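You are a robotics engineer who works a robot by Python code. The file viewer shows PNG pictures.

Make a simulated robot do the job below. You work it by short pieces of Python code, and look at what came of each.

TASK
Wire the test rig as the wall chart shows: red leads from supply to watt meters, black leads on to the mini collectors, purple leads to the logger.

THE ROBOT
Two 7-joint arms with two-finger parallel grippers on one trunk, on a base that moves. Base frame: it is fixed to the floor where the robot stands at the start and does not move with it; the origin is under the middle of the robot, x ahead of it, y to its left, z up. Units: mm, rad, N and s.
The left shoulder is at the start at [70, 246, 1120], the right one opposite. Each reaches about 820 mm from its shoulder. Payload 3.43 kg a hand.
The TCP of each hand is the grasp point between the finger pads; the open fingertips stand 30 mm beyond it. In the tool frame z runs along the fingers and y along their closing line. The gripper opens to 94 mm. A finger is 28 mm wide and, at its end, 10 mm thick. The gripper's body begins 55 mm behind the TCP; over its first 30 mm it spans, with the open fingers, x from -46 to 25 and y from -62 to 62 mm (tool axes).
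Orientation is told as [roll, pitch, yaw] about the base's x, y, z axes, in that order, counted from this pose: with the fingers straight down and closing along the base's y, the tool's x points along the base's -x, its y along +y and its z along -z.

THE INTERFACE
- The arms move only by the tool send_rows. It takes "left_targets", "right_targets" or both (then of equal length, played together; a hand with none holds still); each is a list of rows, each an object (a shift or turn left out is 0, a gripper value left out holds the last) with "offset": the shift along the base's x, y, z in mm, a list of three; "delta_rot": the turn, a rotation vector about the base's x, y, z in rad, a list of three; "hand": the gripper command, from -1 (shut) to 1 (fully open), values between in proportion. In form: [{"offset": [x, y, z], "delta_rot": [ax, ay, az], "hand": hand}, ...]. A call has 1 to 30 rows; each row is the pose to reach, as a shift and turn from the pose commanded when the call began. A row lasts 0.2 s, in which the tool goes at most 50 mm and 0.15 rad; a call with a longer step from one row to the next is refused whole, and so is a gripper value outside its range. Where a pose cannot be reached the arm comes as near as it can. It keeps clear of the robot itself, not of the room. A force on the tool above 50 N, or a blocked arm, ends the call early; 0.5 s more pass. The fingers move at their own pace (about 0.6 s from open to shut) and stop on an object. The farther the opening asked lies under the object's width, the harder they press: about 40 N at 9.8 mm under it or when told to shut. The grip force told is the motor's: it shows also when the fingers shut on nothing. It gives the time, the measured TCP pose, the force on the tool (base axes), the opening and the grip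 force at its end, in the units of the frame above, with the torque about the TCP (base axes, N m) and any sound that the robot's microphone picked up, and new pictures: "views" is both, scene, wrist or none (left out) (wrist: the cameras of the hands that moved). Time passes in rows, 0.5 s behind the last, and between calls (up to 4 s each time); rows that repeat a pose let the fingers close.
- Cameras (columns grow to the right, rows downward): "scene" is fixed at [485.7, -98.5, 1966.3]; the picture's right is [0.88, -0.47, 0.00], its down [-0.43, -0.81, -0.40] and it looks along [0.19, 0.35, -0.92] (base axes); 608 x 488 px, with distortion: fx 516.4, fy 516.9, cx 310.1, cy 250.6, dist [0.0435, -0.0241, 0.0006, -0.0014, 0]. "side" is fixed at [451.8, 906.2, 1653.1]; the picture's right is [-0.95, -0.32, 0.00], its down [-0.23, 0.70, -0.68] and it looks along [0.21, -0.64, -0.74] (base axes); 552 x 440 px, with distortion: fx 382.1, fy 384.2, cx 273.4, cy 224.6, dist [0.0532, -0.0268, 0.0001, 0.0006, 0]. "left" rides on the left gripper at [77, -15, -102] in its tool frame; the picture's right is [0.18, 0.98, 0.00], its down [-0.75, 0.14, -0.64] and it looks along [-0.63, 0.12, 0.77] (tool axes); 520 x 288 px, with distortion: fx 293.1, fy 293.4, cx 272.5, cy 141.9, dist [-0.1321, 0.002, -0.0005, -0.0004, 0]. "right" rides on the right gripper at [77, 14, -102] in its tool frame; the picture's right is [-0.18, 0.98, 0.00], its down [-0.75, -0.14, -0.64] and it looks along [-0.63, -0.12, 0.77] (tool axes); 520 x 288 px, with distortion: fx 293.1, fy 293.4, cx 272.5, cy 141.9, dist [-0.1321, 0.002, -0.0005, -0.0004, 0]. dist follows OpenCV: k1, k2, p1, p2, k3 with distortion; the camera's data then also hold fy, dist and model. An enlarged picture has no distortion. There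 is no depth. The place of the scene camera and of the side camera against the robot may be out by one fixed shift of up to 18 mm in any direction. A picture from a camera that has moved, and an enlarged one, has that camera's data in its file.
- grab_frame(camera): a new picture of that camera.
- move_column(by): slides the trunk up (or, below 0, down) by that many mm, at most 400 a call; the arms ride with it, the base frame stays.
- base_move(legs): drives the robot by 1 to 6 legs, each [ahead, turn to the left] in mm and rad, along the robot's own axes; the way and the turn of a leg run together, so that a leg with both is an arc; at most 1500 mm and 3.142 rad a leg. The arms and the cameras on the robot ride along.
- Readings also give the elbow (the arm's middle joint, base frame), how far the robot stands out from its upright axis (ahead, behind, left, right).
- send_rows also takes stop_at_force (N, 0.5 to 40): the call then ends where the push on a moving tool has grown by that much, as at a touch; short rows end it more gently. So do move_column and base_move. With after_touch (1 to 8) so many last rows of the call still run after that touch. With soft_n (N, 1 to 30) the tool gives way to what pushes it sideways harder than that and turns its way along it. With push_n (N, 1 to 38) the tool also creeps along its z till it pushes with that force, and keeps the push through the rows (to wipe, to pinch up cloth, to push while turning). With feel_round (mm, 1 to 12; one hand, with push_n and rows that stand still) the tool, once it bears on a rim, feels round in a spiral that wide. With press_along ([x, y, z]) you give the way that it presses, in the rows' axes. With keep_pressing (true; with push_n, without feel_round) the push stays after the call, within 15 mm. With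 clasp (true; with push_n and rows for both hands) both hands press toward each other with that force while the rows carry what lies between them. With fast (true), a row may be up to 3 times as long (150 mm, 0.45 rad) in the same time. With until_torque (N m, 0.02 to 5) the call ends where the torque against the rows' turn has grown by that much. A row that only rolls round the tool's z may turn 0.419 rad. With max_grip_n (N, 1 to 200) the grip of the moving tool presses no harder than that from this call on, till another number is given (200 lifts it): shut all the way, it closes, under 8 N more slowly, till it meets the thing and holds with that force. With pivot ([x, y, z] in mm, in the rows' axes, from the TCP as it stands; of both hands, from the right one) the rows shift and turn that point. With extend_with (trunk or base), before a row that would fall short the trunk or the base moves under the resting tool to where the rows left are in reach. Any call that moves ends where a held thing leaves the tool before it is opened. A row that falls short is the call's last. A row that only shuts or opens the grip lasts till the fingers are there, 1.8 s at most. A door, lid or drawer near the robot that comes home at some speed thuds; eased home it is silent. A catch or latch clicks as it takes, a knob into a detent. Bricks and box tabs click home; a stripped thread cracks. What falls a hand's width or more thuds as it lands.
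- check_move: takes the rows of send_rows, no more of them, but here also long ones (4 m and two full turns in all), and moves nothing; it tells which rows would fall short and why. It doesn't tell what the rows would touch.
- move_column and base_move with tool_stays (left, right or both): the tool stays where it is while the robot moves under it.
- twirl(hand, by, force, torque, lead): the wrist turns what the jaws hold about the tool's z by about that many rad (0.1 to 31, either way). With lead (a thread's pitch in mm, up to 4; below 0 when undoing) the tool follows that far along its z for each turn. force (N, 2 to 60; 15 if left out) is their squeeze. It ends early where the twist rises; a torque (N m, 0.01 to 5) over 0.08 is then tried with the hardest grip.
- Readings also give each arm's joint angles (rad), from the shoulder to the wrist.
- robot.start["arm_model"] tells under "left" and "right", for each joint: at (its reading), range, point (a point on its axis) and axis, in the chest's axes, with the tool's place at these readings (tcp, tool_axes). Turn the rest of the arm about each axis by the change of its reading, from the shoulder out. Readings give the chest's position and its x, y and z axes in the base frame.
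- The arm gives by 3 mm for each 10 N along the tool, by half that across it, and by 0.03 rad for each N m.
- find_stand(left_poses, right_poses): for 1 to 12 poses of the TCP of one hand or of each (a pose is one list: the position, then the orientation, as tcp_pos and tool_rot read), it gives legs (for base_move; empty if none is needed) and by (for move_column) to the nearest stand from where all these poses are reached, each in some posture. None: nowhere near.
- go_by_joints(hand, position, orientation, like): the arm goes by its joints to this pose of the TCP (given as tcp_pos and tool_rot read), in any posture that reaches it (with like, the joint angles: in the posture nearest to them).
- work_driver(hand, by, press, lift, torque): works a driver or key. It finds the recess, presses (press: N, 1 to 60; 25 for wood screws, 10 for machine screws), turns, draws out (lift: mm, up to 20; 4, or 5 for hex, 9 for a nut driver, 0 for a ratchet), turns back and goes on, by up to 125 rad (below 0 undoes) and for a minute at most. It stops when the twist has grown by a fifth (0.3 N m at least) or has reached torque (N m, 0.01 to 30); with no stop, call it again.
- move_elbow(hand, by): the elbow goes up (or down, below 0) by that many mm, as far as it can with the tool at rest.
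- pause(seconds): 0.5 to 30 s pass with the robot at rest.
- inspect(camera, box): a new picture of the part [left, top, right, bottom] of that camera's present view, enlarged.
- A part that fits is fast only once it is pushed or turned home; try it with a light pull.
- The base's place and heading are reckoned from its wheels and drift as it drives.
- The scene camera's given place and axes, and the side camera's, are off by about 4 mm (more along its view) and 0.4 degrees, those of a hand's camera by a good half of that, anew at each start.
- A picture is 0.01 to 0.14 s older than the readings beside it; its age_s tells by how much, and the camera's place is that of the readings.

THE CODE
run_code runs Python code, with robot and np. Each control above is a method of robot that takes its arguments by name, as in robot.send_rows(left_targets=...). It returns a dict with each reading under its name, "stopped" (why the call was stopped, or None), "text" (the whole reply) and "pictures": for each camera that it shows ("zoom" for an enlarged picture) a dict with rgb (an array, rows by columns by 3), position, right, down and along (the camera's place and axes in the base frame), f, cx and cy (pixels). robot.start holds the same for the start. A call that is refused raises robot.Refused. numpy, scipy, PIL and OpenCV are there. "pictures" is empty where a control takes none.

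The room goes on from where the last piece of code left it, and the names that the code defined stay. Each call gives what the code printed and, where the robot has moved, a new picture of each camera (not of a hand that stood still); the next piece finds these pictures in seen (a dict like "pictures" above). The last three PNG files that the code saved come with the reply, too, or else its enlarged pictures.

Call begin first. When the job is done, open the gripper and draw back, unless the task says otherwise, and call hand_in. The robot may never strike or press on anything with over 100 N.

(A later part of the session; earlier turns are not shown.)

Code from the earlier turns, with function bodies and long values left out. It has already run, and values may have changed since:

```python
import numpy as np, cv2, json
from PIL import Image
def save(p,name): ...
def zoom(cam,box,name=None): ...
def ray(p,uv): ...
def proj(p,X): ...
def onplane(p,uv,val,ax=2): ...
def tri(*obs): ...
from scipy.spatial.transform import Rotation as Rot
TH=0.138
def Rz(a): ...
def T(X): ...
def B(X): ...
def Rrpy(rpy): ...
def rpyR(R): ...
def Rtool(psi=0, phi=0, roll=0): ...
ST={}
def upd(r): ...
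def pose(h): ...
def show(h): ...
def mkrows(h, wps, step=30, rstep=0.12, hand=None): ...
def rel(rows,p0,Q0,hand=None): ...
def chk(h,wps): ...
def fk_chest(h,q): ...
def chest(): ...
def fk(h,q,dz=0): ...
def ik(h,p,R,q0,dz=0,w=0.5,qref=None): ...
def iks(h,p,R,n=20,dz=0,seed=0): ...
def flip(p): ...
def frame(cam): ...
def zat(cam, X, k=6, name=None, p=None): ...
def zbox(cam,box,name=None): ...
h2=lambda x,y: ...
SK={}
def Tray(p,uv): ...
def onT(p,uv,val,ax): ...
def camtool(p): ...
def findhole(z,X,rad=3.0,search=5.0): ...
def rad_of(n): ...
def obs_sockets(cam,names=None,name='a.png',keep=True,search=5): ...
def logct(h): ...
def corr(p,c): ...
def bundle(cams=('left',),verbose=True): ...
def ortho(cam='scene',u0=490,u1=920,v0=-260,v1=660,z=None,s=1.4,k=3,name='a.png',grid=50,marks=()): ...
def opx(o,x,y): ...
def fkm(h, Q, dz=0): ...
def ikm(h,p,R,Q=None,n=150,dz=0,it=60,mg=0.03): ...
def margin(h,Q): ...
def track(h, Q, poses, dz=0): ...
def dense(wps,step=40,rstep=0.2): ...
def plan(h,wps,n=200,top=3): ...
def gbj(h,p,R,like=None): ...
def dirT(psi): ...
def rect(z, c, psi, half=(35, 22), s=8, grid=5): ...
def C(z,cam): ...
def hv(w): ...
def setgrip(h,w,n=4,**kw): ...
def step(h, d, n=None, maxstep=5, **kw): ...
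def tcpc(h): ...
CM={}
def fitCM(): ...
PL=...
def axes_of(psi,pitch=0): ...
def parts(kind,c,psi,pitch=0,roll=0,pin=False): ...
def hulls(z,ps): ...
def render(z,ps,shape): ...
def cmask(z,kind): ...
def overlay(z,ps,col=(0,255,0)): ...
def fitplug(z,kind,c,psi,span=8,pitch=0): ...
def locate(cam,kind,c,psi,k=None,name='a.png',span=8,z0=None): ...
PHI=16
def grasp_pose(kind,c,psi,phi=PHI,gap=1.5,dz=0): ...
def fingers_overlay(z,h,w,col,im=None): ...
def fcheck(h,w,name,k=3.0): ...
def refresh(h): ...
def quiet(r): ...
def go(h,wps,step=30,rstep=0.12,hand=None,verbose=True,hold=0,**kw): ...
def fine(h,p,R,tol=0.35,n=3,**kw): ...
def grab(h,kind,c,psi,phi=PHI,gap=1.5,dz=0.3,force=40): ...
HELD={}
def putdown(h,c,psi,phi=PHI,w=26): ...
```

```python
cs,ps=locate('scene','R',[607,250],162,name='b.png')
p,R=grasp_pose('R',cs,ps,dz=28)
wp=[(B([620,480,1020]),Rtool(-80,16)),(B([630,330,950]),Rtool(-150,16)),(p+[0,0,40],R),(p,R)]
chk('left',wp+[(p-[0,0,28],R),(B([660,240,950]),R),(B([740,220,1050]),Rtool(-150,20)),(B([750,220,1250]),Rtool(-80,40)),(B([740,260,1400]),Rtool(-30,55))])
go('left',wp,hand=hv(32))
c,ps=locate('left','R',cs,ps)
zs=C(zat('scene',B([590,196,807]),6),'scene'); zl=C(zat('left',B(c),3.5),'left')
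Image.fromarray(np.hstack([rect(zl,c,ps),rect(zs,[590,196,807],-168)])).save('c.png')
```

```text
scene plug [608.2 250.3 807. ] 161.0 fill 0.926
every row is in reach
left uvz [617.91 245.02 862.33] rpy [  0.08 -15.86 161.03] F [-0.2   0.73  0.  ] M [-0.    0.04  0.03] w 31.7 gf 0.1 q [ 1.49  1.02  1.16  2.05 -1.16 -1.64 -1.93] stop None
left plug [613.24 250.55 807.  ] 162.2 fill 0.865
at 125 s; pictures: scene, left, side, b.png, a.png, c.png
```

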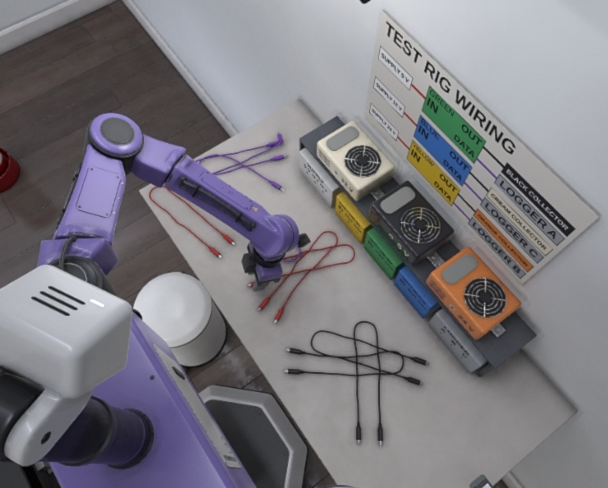

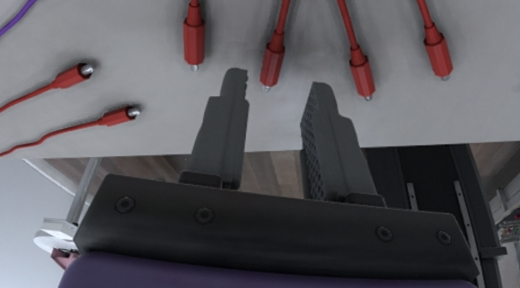

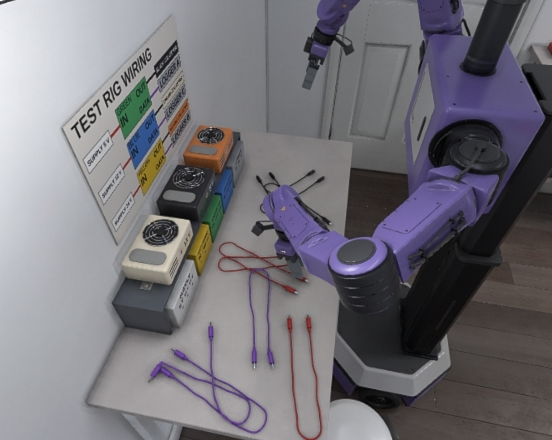

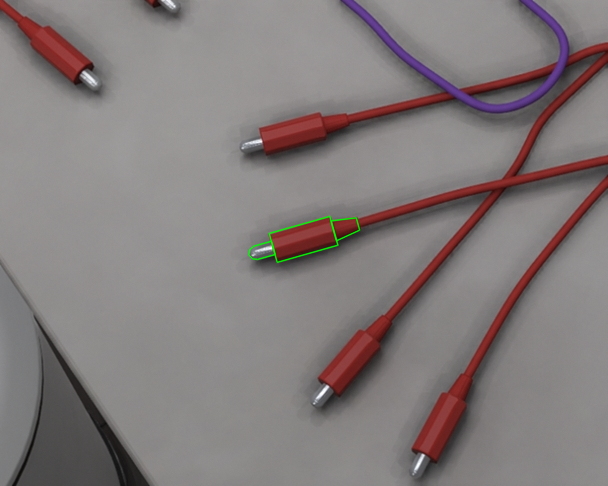

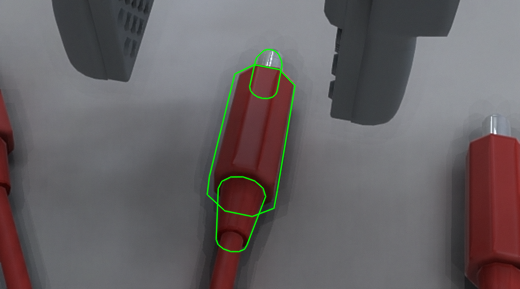

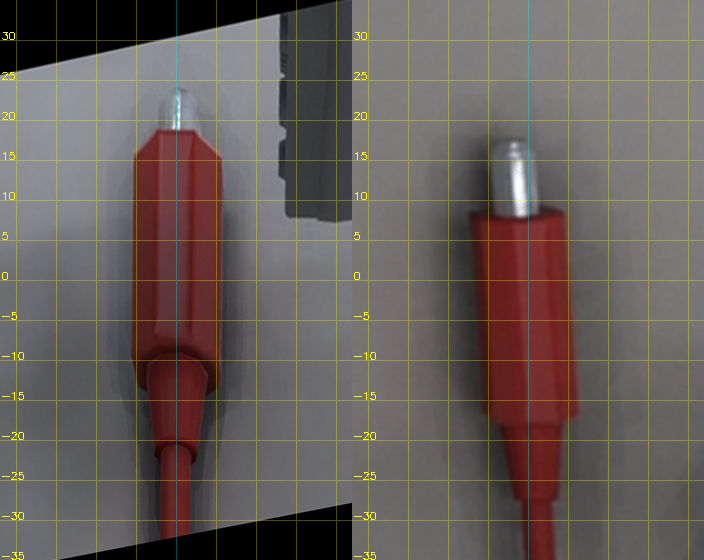

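```python
for k in 'RK': PL[k]=dict(r=5.5,L=25,pin=9.5,pr=2.75,sr=(3.7,2.4,10))
PL['P']['sr']=(3.7,2.4,10)
c,ps=locate('left','R',c,ps); locate('scene','R',[628,292],162,name=None); locate('left','R',[630,292],162,name=None); locate('scene','R',[586,196],-168,name=None); locate('left','R',[590,196],-168,name=None)
if grab('left','R',c,ps,gap=0.5):
    R=pose('left')[1]
    go('left',[(B([625,245,880]),R),(B([660,235,950]),R),(B([740,215,1040]),Rtool(-150,20)),(B([765,215,1200]),Rtool(-90,35))],step=18)
zbox('side',[130,150,360,400],'b.png')
```

```text
left plug [612.5 251.  806.5] 161.7 fill 0.949
scene plug [636.77 298.93 806.5 ] 159.9 fill 0.0
left plug [634.14 290.87 806.5 ] 159.7 fill 0.964
scene plug [595.15 196.82 806.5 ] -164.2 fill 0.971
left plug [598.87 198.51 806.5 ] -164.4 fill 0.954
fine err [-1.96 -1.4   0.9 ]
fine err [-0.32  1.1   0.46]
[]
left uvz [621.23 249.18 834.26] rpy [  0.24 -16.03 161.36] F [ 0.14 -0.42  0.3 ] M [-0.01  0.01  0.  ] w 9.9 gf 40.2 q [ 1.41  0.99  1.17  1.99 -1.22 -1.59 -1.97] stop None
held {'kind': 'R', 'c': array([-0.84,  0.  , 29.13]), 'ax': array([-0.96,  0.  ,  0.28])}
left uvz [ 765.03  215.23 1199.86] rpy [ -0.46 -35.11 -89.79] F [ 0.08  0.59 -0.1 ] M [-0.04 -0.01  0.  ] w 9.9 gf 40.1 q [ 2.19  1.02  1.19  1.67 -0.26 -1.62 -0.5 ] stop None
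at 138 s; pictures: scene, left, side, a.png, b.png
```

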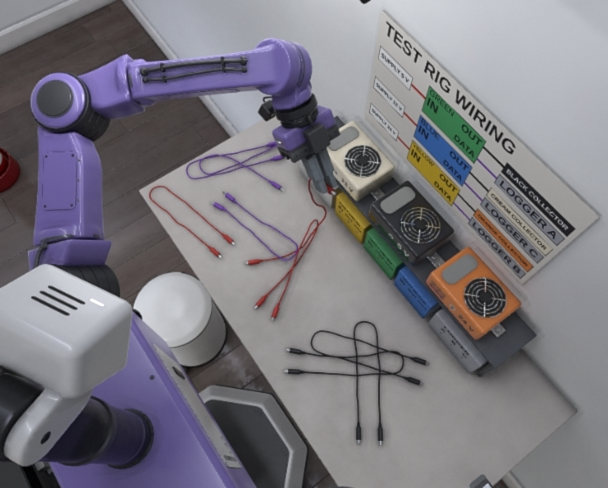

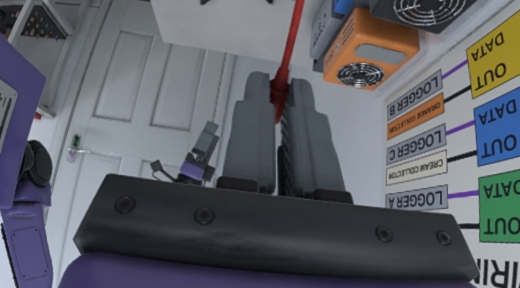

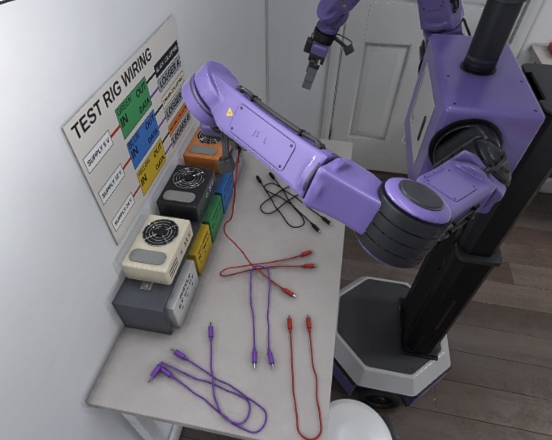

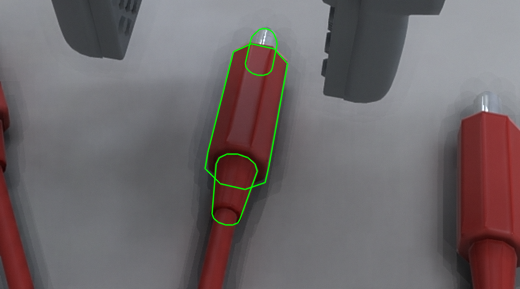

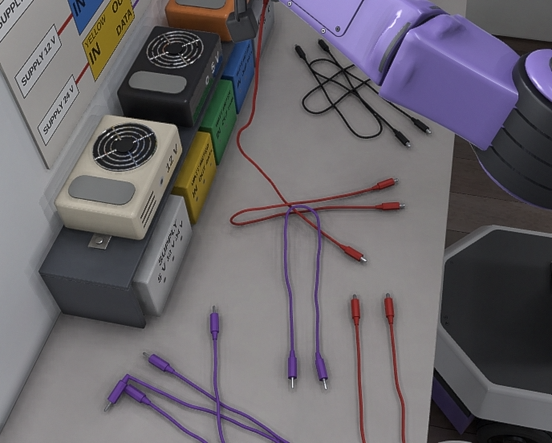

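```python
go('left',[(B([740,235,1300]),Rtool(-50,50)),(B([730,260,1410]),Rtool(-20,58))],step=12)
upd(robot.pause(seconds=2))
zbox('side',[130,150,360,400],'b.png')
```

```text
left uvz [ 729.29  260.92 1410.17] rpy [  0.14 -57.91 -20.  ] F [-0.1  -0.69  0.1 ] M [-0.01  0.03  0.  ] w 9.9 gf 40.2 q [ 2.67  1.22  1.32  1.98 -0.94 -1.47  0.94] stop None
at 144 s; pictures: scene, left, side, b.png
```

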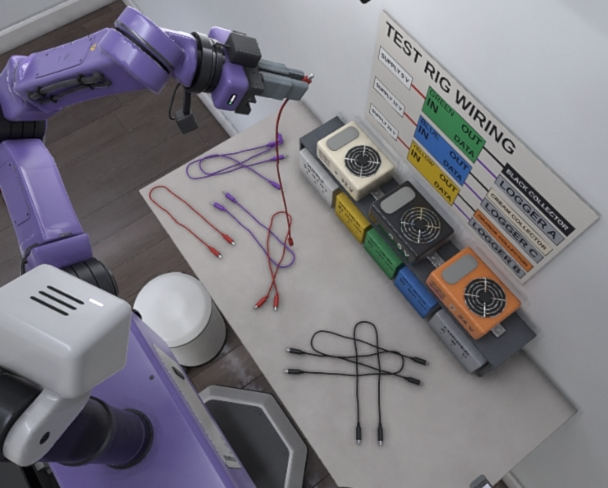

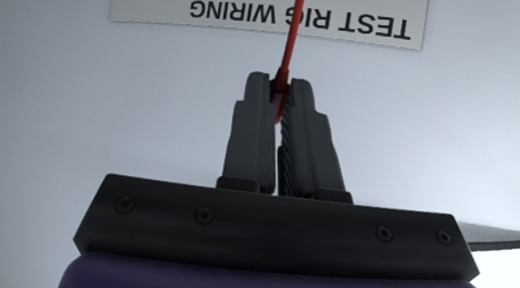

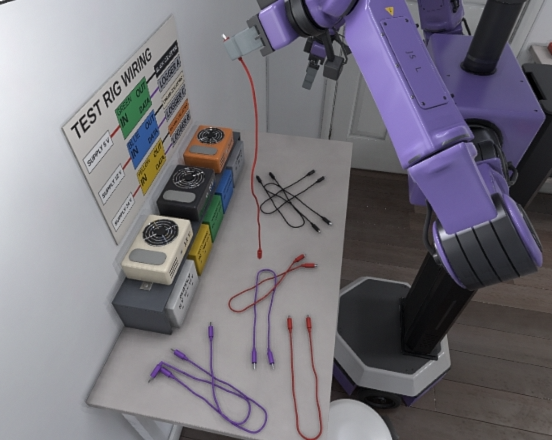

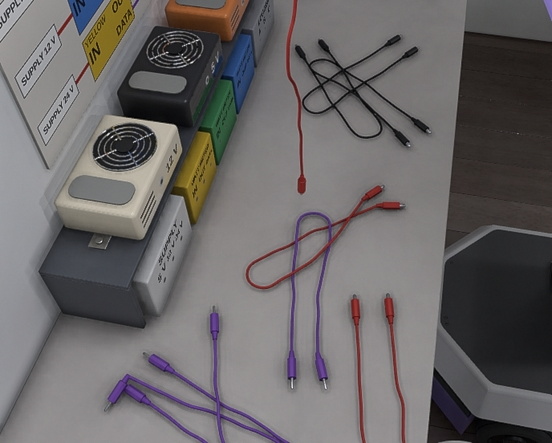

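```python
PSI0=-0.4
def plug_pose(h,tip,psi=PSI0,roll=0,pitch=0):
    # tool pose that puts the held plug's tip at 'tip' (table frame), axis along psi
    H=HELD[h]; m=PL[H['kind']]; phi=np.degrees(np.arctan2(H['ax'][2],-H['ax'][0]))
    R=Rtool(psi,phi+pitch,roll); tl=H['c']+H['ax']*(m['L']/2+m['pin'])
    return B(tip)-R@tl,R
p,R=plug_pose('left',SK['S24']+[-30,0,0])
wp1=[(B([835,120,1385]),Rtool(0,58))]
wp2=[(B([835,120,1325]),Rtool(0,58)),(B([770,135,1295]),Rtool(0,56)),(B([700,165,1240]),Rtool(0,50)),(B([670,230,1130]),Rtool(0,35)),(B([720,320,990]),Rtool(0,20)),(p+B([-20,0,30]),R),(p,R)]
chk('left',wp1+wp2)
go('left',wp1,step=12); upd(robot.pause(seconds=3)); go('left',wp2,step=12)
zbox('scene',[200,170,400,330],'a.png')
```

```text
left hand would fall short: row 7 (row 7: joint 4 at its end (1 is at the shoulder); short by 33.0 mm and 0.07 rad; another posture of the arm reaches the last pose; with extend_with the robot looks for a place from which the rows are in reach)
left uvz [ 835.07  117.75 1386.01] rpy [  0.18 -57.83  -0.28] F [-0.76 -1.11 -0.8 ] M [0.02 0.04 0.02] w 9.9 gf 39.4 q [ 2.56  0.55  1.19  1.68 -1.23 -1.4   1.54] stop None
['left hand out of reach, approached as far as the arm can: row 30 (row 30: joint 4 at its end (1 is at the shoulder); short by 13.0 mm and 0.017 rad)']
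left uvz [ 679.45  212.38 1160.15] rpy [  0.18 -38.84   0.23] F [-0.23 -0.17 -0.3 ] M [-0.01 -0.02  0.04] w 9.9 gf 40.5 q [ 2.58  1.17  0.96  2.51 -1.29 -1.54  1.78] stop None
at 159 s; pictures: scene, left, side, a.png
```

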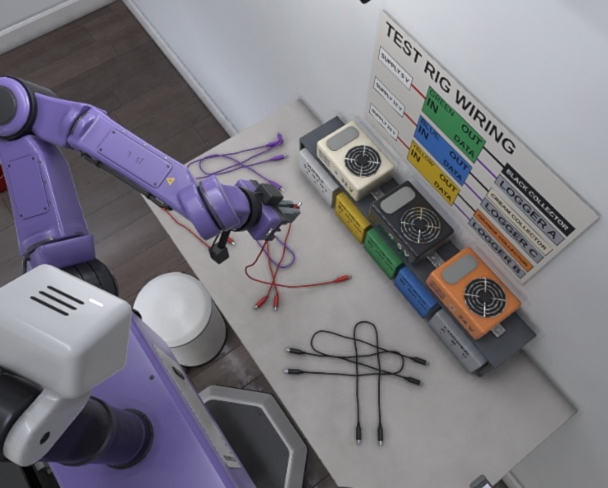

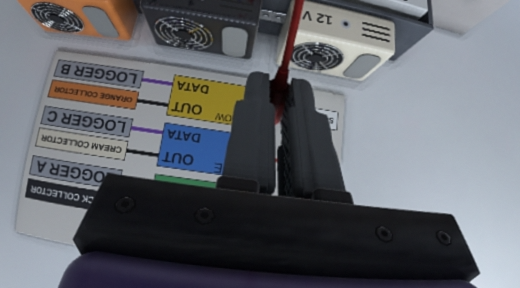

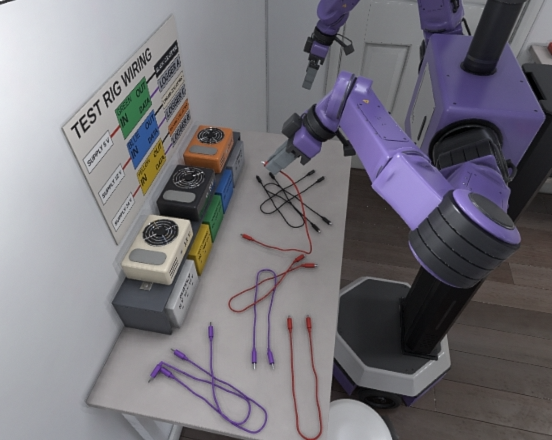

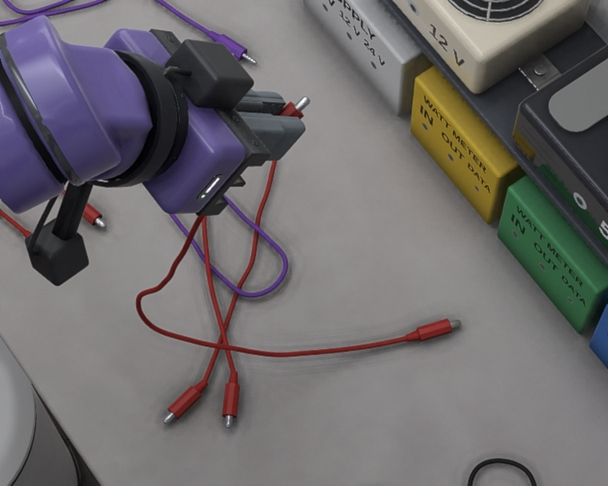

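```python
def cango(h,wps):
    refresh(h); p0,Q0=pose(h); rows=mkrows(h,wps,70,0.3)
    if len(rows)>30: rows=mkrows(h,wps,140,0.6)
    r=robot.check_move(**{h+'_targets':rel(rows,p0,Q0)}); ok='every row is in reach' in r['text']
    if not ok: print(r['text'],[T(x[0]) for x in rows])
    return ok
def sgo(h,wps,**kw): return cango(h,wps) and go(h,wps,**kw)
p,R=plug_pose('left',SK['S24']+[-30,0,0])
sgo('left',[(B([705,235,1110]),Rtool(0,22)),(B([740,320,990]),Rtool(0,16)),(p+B([-20,0,30]),R),(p,R)],step=14)
def look_pose(h,cam,target,roll=0,uv=None):
    # tool pose putting the hand camera at cam, seeing target between the open fingertips
    t,Mc=CM[h]; d=B(np.array(target,float)-cam); d/=np.linalg.norm(d)
    dl=np.array([-14,0,34.])-t; dl/=np.linalg.norm(dl)
    y=np.cross([0,0,1.],d); y/=np.linalg.norm(y); y=Rot.from_rotvec(d*np.radians(roll)).apply(y)
    yl=np.array([0,1.,0]); yl-=dl*(dl@yl); yl/=np.linalg.norm(yl)
    R=np.array([d,y,np.cross(d,y)]).T@np.array([dl,yl,np.cross(dl,yl)])
    return B(cam)-R@t,R
for cam in ([760,-20,890],[770,-60,900],[740,0,900]):
    pp,RR=look_pose('right',np.array(cam,float),SK['S24']+[-25,0,0]); print(T(pp),np.degrees(rpyR(Rz(-TH)@RR)))
    plan('right',[(pp,RR)],top=1)
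```

```text
left uvz [817.74 344.3  866.33] rpy [ -0.08 -16.16  -0.57] F [ 0.17 -0.23  0.5 ] M [-0.01  0.04  0.05] w 9.9 gf 40.0 q [ 1.81  0.94  0.78  1.64 -1.44 -0.87  0.97] stop None
[794.81 102.82 879.87] [  1.11 -48.13  80.25]
0.6 [ 1.09  0.33  1.64  1.34 -1.3  -0.75 -0.48] -> [ 1.09  0.33  1.64  1.34 -1.3  -0.75 -0.48]
[798.92  64.21 888.37] [  1.19 -47.46  82.91]
0.66 [1.1  0.42 1.67 1.38 1.52 0.84 2.12] -> [1.1  0.42 1.67 1.38 1.52 0.84 2.12]
[782.87 119.83 885.78] [  1.32 -46.3   76.24]
0.58 [ 1.13  0.31  1.59  1.4  -1.48 -0.72 -0.21] -> [ 1.13  0.31  1.59  1.4  -1.48 -0.72 -0.21]
at 165 s; pictures: scene, left, side
```

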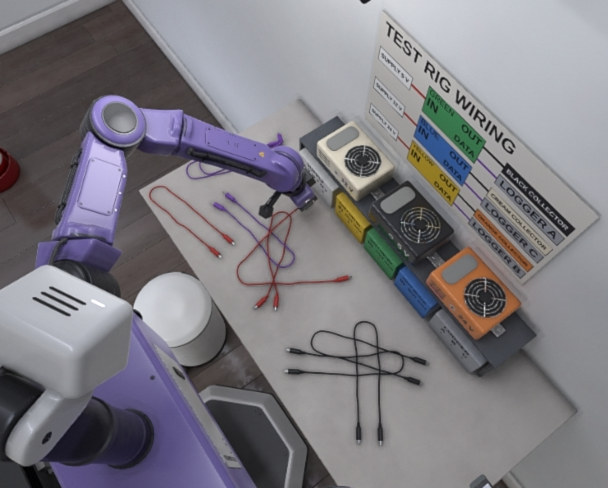

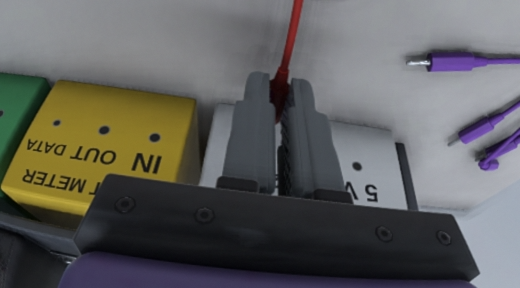

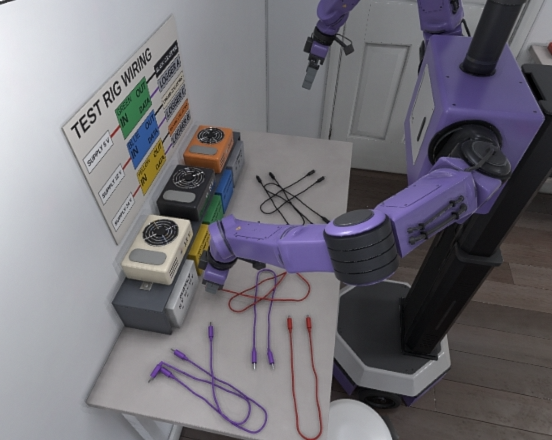

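```python
pp,RR=look_pose('right',np.array([745,0,895.]),SK['S24']+[-25,0,0])
gbj('right',B([720,-100,1050]),Rtool(70,35),like=[1.5,0.8,1.5,1.9,-1.2,-1.2,-0.1])
sgo('right',[(pp+B([-20,-40,70]),RR),(pp,RR)],step=25); logct('right')
def held_parts(h,pin=True,pr=None):
    p,R=pr or tcpc(h); H=HELD[h]; c=T(p+R@H['c']); a=T(R@H['ax'])
    return parts(H['kind'],c,np.degrees(np.arctan2(a[1],a[0])),np.degrees(np.arcsin(a[2])),0,pin),c,a
def sockmark(im,z,n,col=(0,255,255)):
    t=np.linspace(0,2*np.pi,24); P=SK[n]+rad_of(n)*1.05*np.c_[0*t,np.cos(t),np.sin(t)]
    cv2.polylines(im,[np.round(proj(z,P@Rz(TH).T)*16).astype(np.int32)],True,col,1,cv2.LINE_AA,4)
def obsview(cam,h,n,name='a.png',k=6,draw=True,back=22,up=2):
    z=C(zat(cam,B(SK[n]+[-back,0,3]),k),cam); im=np.array(z['rgb'])
    if draw:
        if h in HELD: im=overlay(z,held_parts(h)[0])
        sockmark(im,z,n)
    Image.fromarray(im).resize((int(im.shape[1]*up),int(im.shape[0]*up)),Image.LANCZOS).save(name); return z
zo=obsview('right','left','S24',back=30); 
zs=obsview('side','left','S24','b.png',up=1); zs=obsview('scene','left','S24','c.png',up=1)
```

```text
right uvz [ 719.42  -99.71 1049.9 ] rpy [ -0.23 -34.95  70.36] F [ 0.1  -0.72 -0.3 ] M [-0.01 -0.02 -0.04] w 93.9 gf 0.1 q [ 1.64  1.08  1.48  2.14 -1.14 -1.08  0.07] stop None
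right uvz [787.21 119.89 882.78] rpy [  1.96 -47.02  76.63] F [-1.24 -0.23  0.4 ] M [-0.03 -0.03 -0.01] w 93.9 gf 0.1 q [ 1.22  0.3   1.46  1.38 -1.34 -0.61 -0.32] stop None
camtool [  77.18   15.46 -101.01]
at 172 s; pictures: scene, right, side, a.png, b.png, c.png
```

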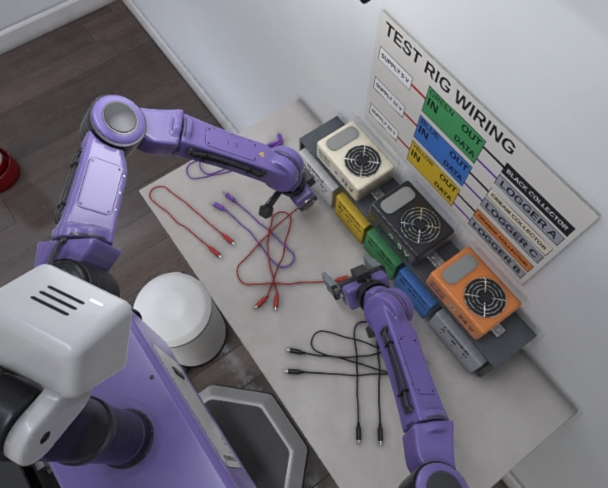

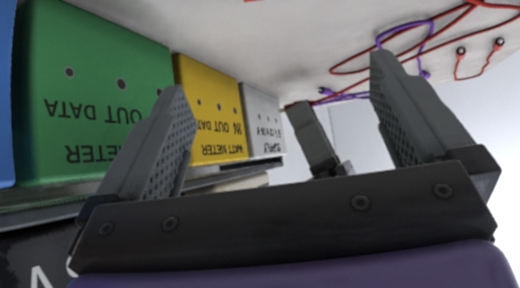

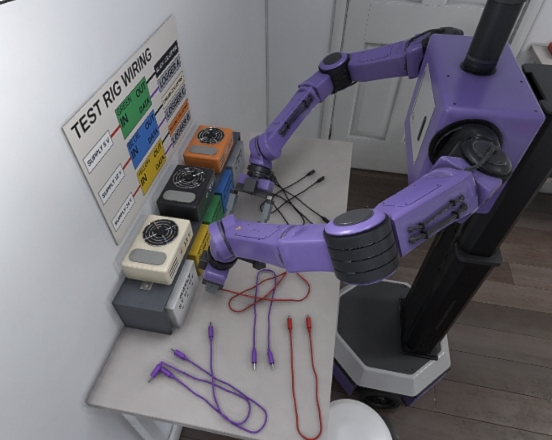

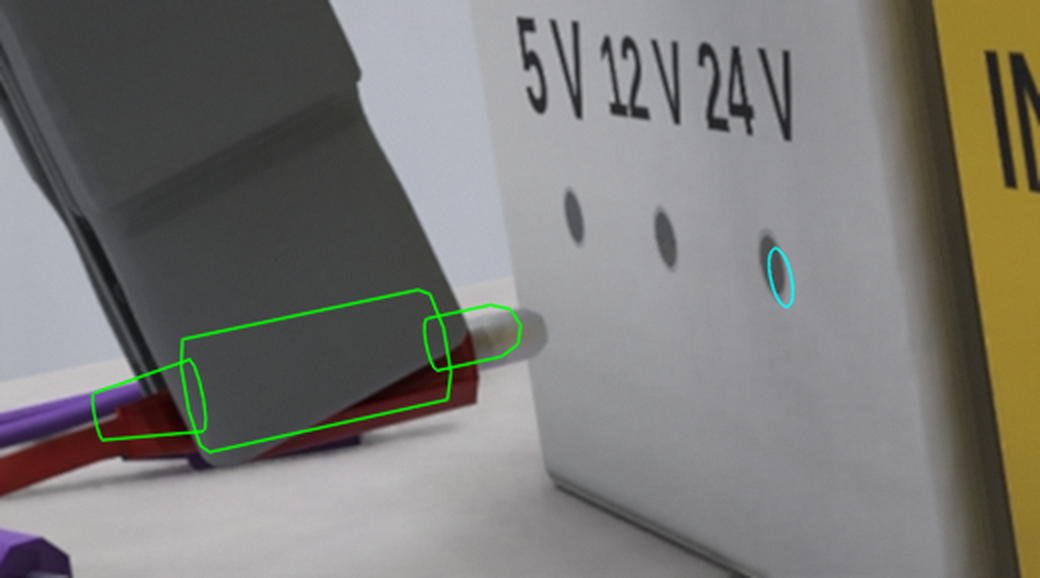

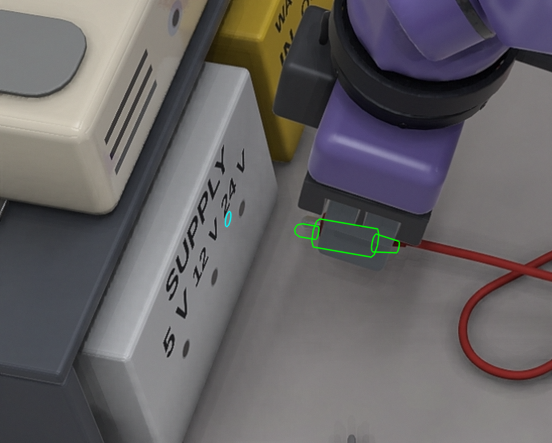

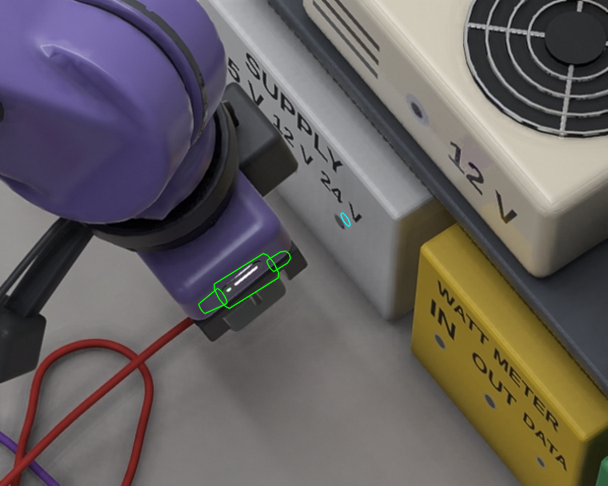

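```python
def local_fix(h,n,names=None):
    near=[m for m in (names or SK) if np.linalg.norm(SK[m]-SK[n])<150 and abs(SK[m][2]-SK[n][2])<20 and m not in PLUGGED]
    o=obs_sockets(h,near,name=None,keep=False,search=4); ds=[];w=[]
    for m,(z,uv) in o.items():
        d=onT(C(z,h),uv,SK[m][0],0)-SK[m]; print('  ',m,d[1:]); ds.append(d); w.append(1/(20+np.linalg.norm(SK[m]-SK[n]))**2)
    return np.average(ds,0,w) if ds else None
PLUGGED=set()
def vrect(z,c,half=(45,14),s=11,grid=5):
    # rectified view on the vertical plane v=c[1]; u to the right, z up; grid centred on c
    a=-half[0]+(np.arange(int((half[0]+12)*s))+.5)/s; b=half[1]-(np.arange(int(2*half[1]*s))+.5)/s
    A,Bz=np.meshgrid(a,b); X=np.stack([c[0]+A,c[1]+0*A,c[2]+Bz],-1)@Rz(TH).T
    uv=proj(z,X).astype(np.float32); im=cv2.remap(np.asarray(z['rgb']),uv[...,0],uv[...,1],cv2.INTER_CUBIC); ov=im.copy()
    for t in range(-half[0],12,grid):
        x=int(round((t+half[0])*s-.5)); cv2.line(ov,(x,0),(x,9999),(255,255,0) if t else (0,255,255),1)
        for m in(im,ov): cv2.putText(m,str(t),(x+1,10),0,0.35,(255,255,0),1)
    for t in range(-(half[1]//grid)*grid,half[1],grid):
        y=int(round((half[1]-t)*s-.5)); cv2.line(ov,(0,y),(9999,y),(255,255,0) if t else (0,255,255),1)
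    return cv2.addWeighted(im,0.6,ov,0.4,0)
H=HELD['left']; H['c']=H['c']+H['ax']*2.8+np.array([0,-0.65,0])
d=local_fix('left','S24'); print(d)
p,R=tcpc('left'); z=C(zat('left',p+R@[8,0,26],5),'left'); Image.fromarray(overlay(z,held_parts('left')[0])).save('b.png')
tip=SK['S24']+[-6,d[1],1.5]; p,R=plug_pose('left',tip)
go('left',[(p,R)],step=4,hold=1,stop_at_force=5); 
for i in range(3):
    go('left',[(p,R)],step=4,hold=2,verbose=False); print(T(pose('left')[0]-p))
zo=C(zat('right',B(SK['S24']+[-15,0,3]),6),'right'); Image.fromarray(vrect(zo,SK['S24'])).save('a.png')
```

```text
S5 ok [5.02 6.74] 0.031 3.9
S12 BAD [ 4.59 10.58] 1.147 4.05
S24 BAD [2.14 8.61] 0.477 2.6
YI ok [5.27 7.  ] 0.032 4.61
YO ok [5.06 7.39] 0.034 5.06
YD BAD [3.35 5.43] 0.063 5.48
   S5 [0.44 0.47]
   YI [-0.18  0.29]
   YO [-0.12  0.27]
[0.   0.09 0.36]
left uvz [836.63 345.2  866.46] rpy [ -0.18 -16.19  -0.61] F [ 0.3  -0.75 -0.1 ] M [ 0.02  0.03 -0.03] w 9.9 gf 39.8 q [ 1.78  0.89  0.8   1.54 -1.37 -0.87  0.91] stop None
[ 1.74 -0.15  1.37]
[-0.46 -0.12 -0.87]
[-0.74 -0.52 -1.25]
at 176 s; pictures: scene, left, side, b.png, a.png
```

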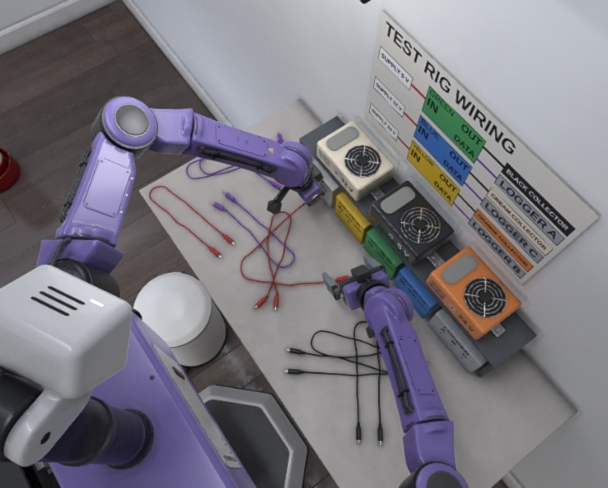

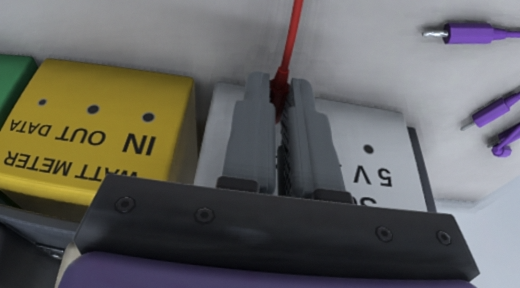

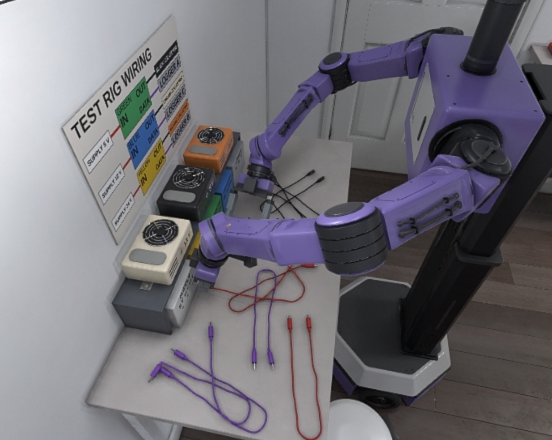

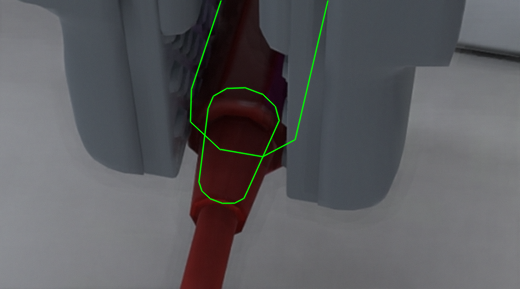

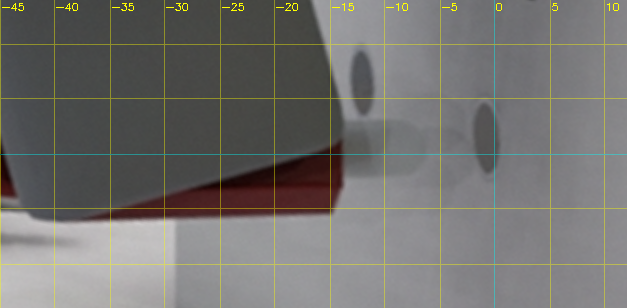

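```python
def rd(h):
    p,R=tcpc(h); H=HELD[h]; m=PL[H['kind']]; return T(p+R@(H['c']+H['ax']*(m['L']/2+m['pin'])))
print(rd('left')-SK['S24'])
ims=[]
def snap():
    zo=C(zat('right',B(SK['S24']+[-15,0,3]),6),'right'); ims.append(vrect(zo,SK['S24'],half=(25,9)))
for i in range(2):
    upd(robot.pause(seconds=1)); print('pause',rd('left')-SK['S24'])
snap()
for d in ([0,0,1],[0,0,1],[0,0,-1],[0,1,0],[0,-1,0]):
    step('left',d); a=rd('left')-SK['S24']; upd(robot.pause(seconds=1)); print(d,a,rd('left')-SK['S24']); snap()
Image.fromarray(np.vstack([np.hstack(ims[:2]),np.hstack(ims[2:4]),np.hstack(ims[4:6])])).save('a.png')
```

```text
[-6.75 -0.14  0.22]
pause [-6.8   0.12  0.22]
pause [-6.8   0.11  0.22]
[0, 0, 1] [-5.48  0.78  1.13] [-5.47  0.77  1.24]
[0, 0, 1] [-5.66  0.37  3.35] [-5.67  0.35  3.33]
[0, 0, -1] [-5.95 -1.38  2.1 ] [-6.1  -1.57  1.97]
[0, 1, 0] [-7.7  -0.4   0.45] [-7.59 -0.34  0.67]
[0, -1, 0] [-6.34 -0.3   1.76] [-6.25 -0.42  1.66]
at 186 s; pictures: scene, side, a.png
```

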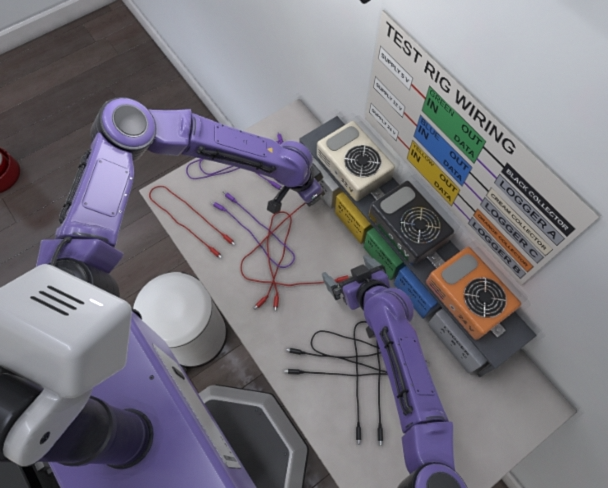

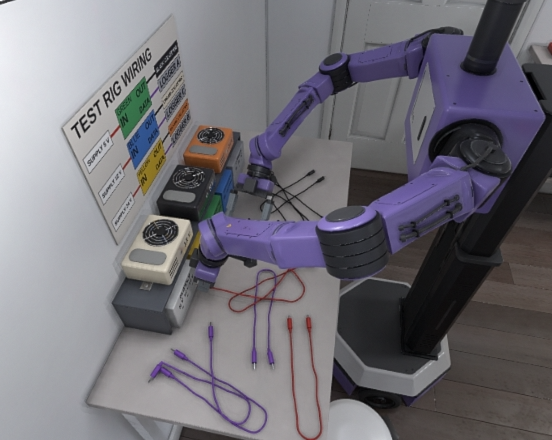

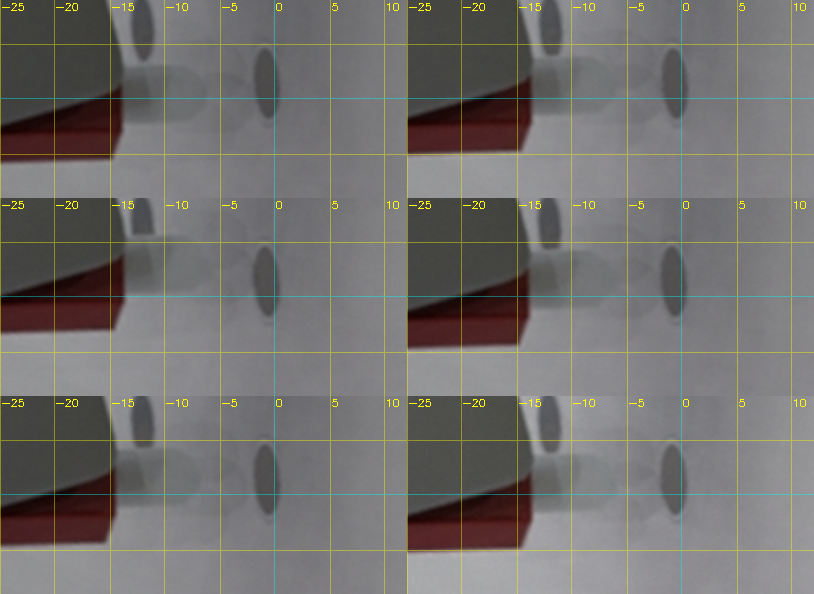

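```python
import io,contextlib
def lfix(h,n):
    with contextlib.redirect_stdout(io.StringIO()) as f: d=local_fix(h,n)
    print([l.strip() for l in f.getvalue().split('\n') if l.startswith('  ')]); return d
def F(h): return T(ST[h+'_wrist_force'])
AX=dirT(PSI0)
d=lfix('left','S24'); e=SK['S24']+d-rd('left'); print('to go',e)
step('left',[3,e[1],0.4],n=2)
for i in range(8):
    r=step('left',AX*2,n=2,stop_at_force=14); upd(robot.pause(seconds=0.5)); print(i,rd('left')-SK['S24'],F('left'),T(ST['left_moment']))
    if r['stopped'] or F('left')[0]<-12: break
zo=C(zat('right',B(SK['S24']+[-15,0,3]),6),'right'); Image.fromarray(vrect(zo,SK['S24'])).save('a.png')
```

```text
['S5 [ 0.47 -0.55]', 'YI [-0.8  -0.67]', 'YO [-0.89 -0.56]']
to go [ 6.25  0.14 -2.26]
0 [-2.4   0.41  2.34] [-0.07  0.21 -0.6 ] [-0.    0.04  0.  ]
1 [ 0.04 -1.87  1.4 ] [-2.17 -2.53 -1.8 ] [-0.12  0.1  -0.09]
2 [ 2.35 -1.66  1.94] [-2.04 -2.34 -1.7 ] [-0.09  0.14 -0.06]
3 [ 3.88 -1.37  1.45] [-6.17 -2.27 -1.8 ] [-0.07  0.18 -0.08]
4 [ 3.18 -0.79  1.99] [-6.01 -4.01 -1.5 ] [-0.09  0.22 -0.09]
5 [ 5.42 -1.21  1.55] [-9.35 -3.35 -1.4 ] [-0.11  0.3  -0.12]
6 [ 6.29 -1.44  3.26] [-7.59 -3.79 -1.9 ] [-0.09  0.27 -0.08]
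['heard: snap']
7 [ 7.78 -1.97  1.56] [-8.4  -3.78 -1.5 ] [-0.13  0.29 -0.07]
at 197 s; pictures: scene, left, side, a.png
```

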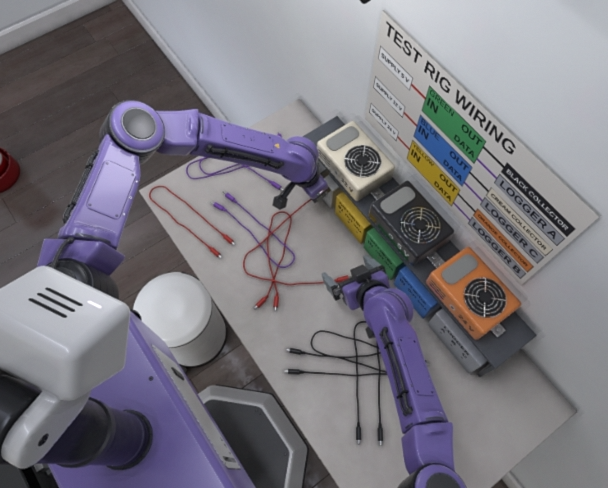

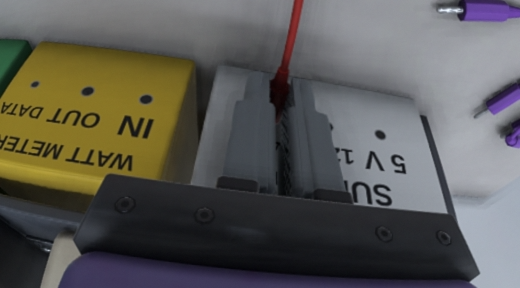

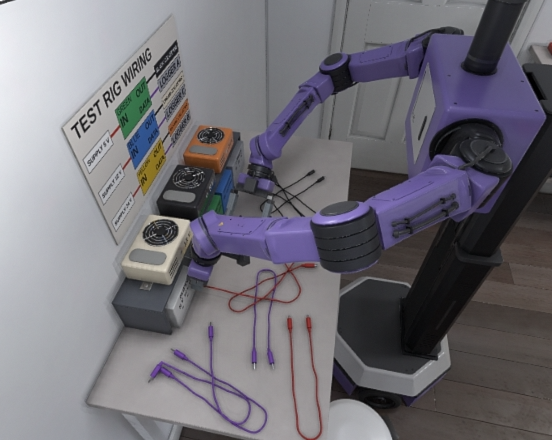

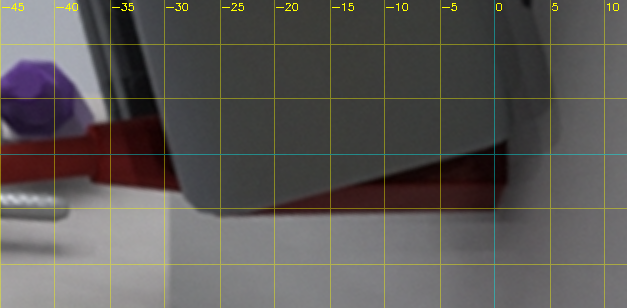

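```python
def mf(h,t=0.6):
    r=upd(robot.pause(seconds=t)); q=[l for l in quiet(r) if 'heard' in l]
    if q: print(q)
    return F(h)
step('left',[0,-1.0,-0.4],n=1); print(mf('left'))
step('left',AX*1.5,n=2,stop_at_force=10); print(mf('left'),rd('left')-SK['S24'])
for i in range(5):
    step('left',-AX*1.0,n=1); f=mf('left'); print(f,rd('left')-SK['S24'])
    if f[0]>1.5: break
step('left',AX*3.0,n=3,stop_at_force=12); print(mf('left'))
zo=C(zat('right',B(SK['S24']+[-15,0,3]),6),'right'); i1=vrect(zo,SK['S24'])
```

```text
[-8.93 -2.5   0.6 ]
[-11.59  -1.32   1.9 ] [8.16 0.03 2.47]
[-9.29 -0.73  1.6 ] [8.24 0.02 2.45]
[-8.66 -1.32  0.6 ] [8.19 0.04 2.46]
[-7.21 -1.73  0.8 ] [ 8.33 -1.27  2.07]
[-3.96 -0.86 -0.1 ] [ 9.5  -1.56  1.06]
[-2.74 -1.54 -0.9 ] [ 9.54 -1.58  1.1 ]
[-8.04 -2.62 -0.4 ]
at 206 s; pictures: scene, side, 551_zoom.png
```

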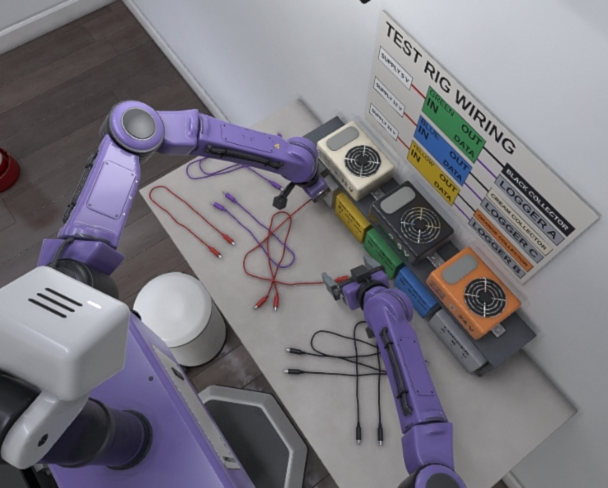

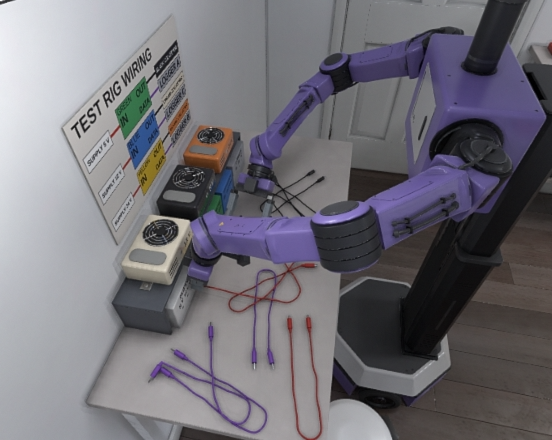

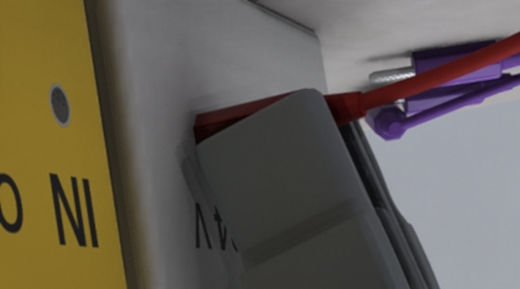

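```python
step('left',-AX*6.0,n=4); print(mf('left'),rd('left')-SK['S24'])
zo=C(zat('right',B(SK['S24']+[-15,0,3]),6),'right'); i2=vrect(zo,SK['S24'])
step('left',AX*6.0,n=4); print(mf('left'))
step('left',-AX*3.5,n=3); print(mf('left'))
def release(h,w=19,up=35,back=12):
    r=setgrip(h,w,3); print(quiet(r),ST[h+'_grip_width'],F(h)); HELD.pop(h,None)
    step(h,[-2,0,0],n=1); step(h,[-3,0,16],n=4); step(h,[-back,0,up-16],n=2); print('after',F(h))
release('left'); PLUGGED.add('S24')
zo=C(zat('right',B(SK['S24']+[-15,0,3]),6),'right'); i3=vrect(zo,SK['S24'])
Image.fromarray(np.vstack([i1,i2,i3])).save('a.png')
```

```text
[ 3.74 -2.14 -0.5 ] [ 8.56 -1.37  1.51]
[-7.88 -2.24  0.8 ]
[-1.31 -2.14  0.6 ]
[] 18.9 [-0.04 -1.    0.4 ]
after [-0.27 -0.47 -0.1 ]
at 214 s; pictures: scene, left, side, a.png
```

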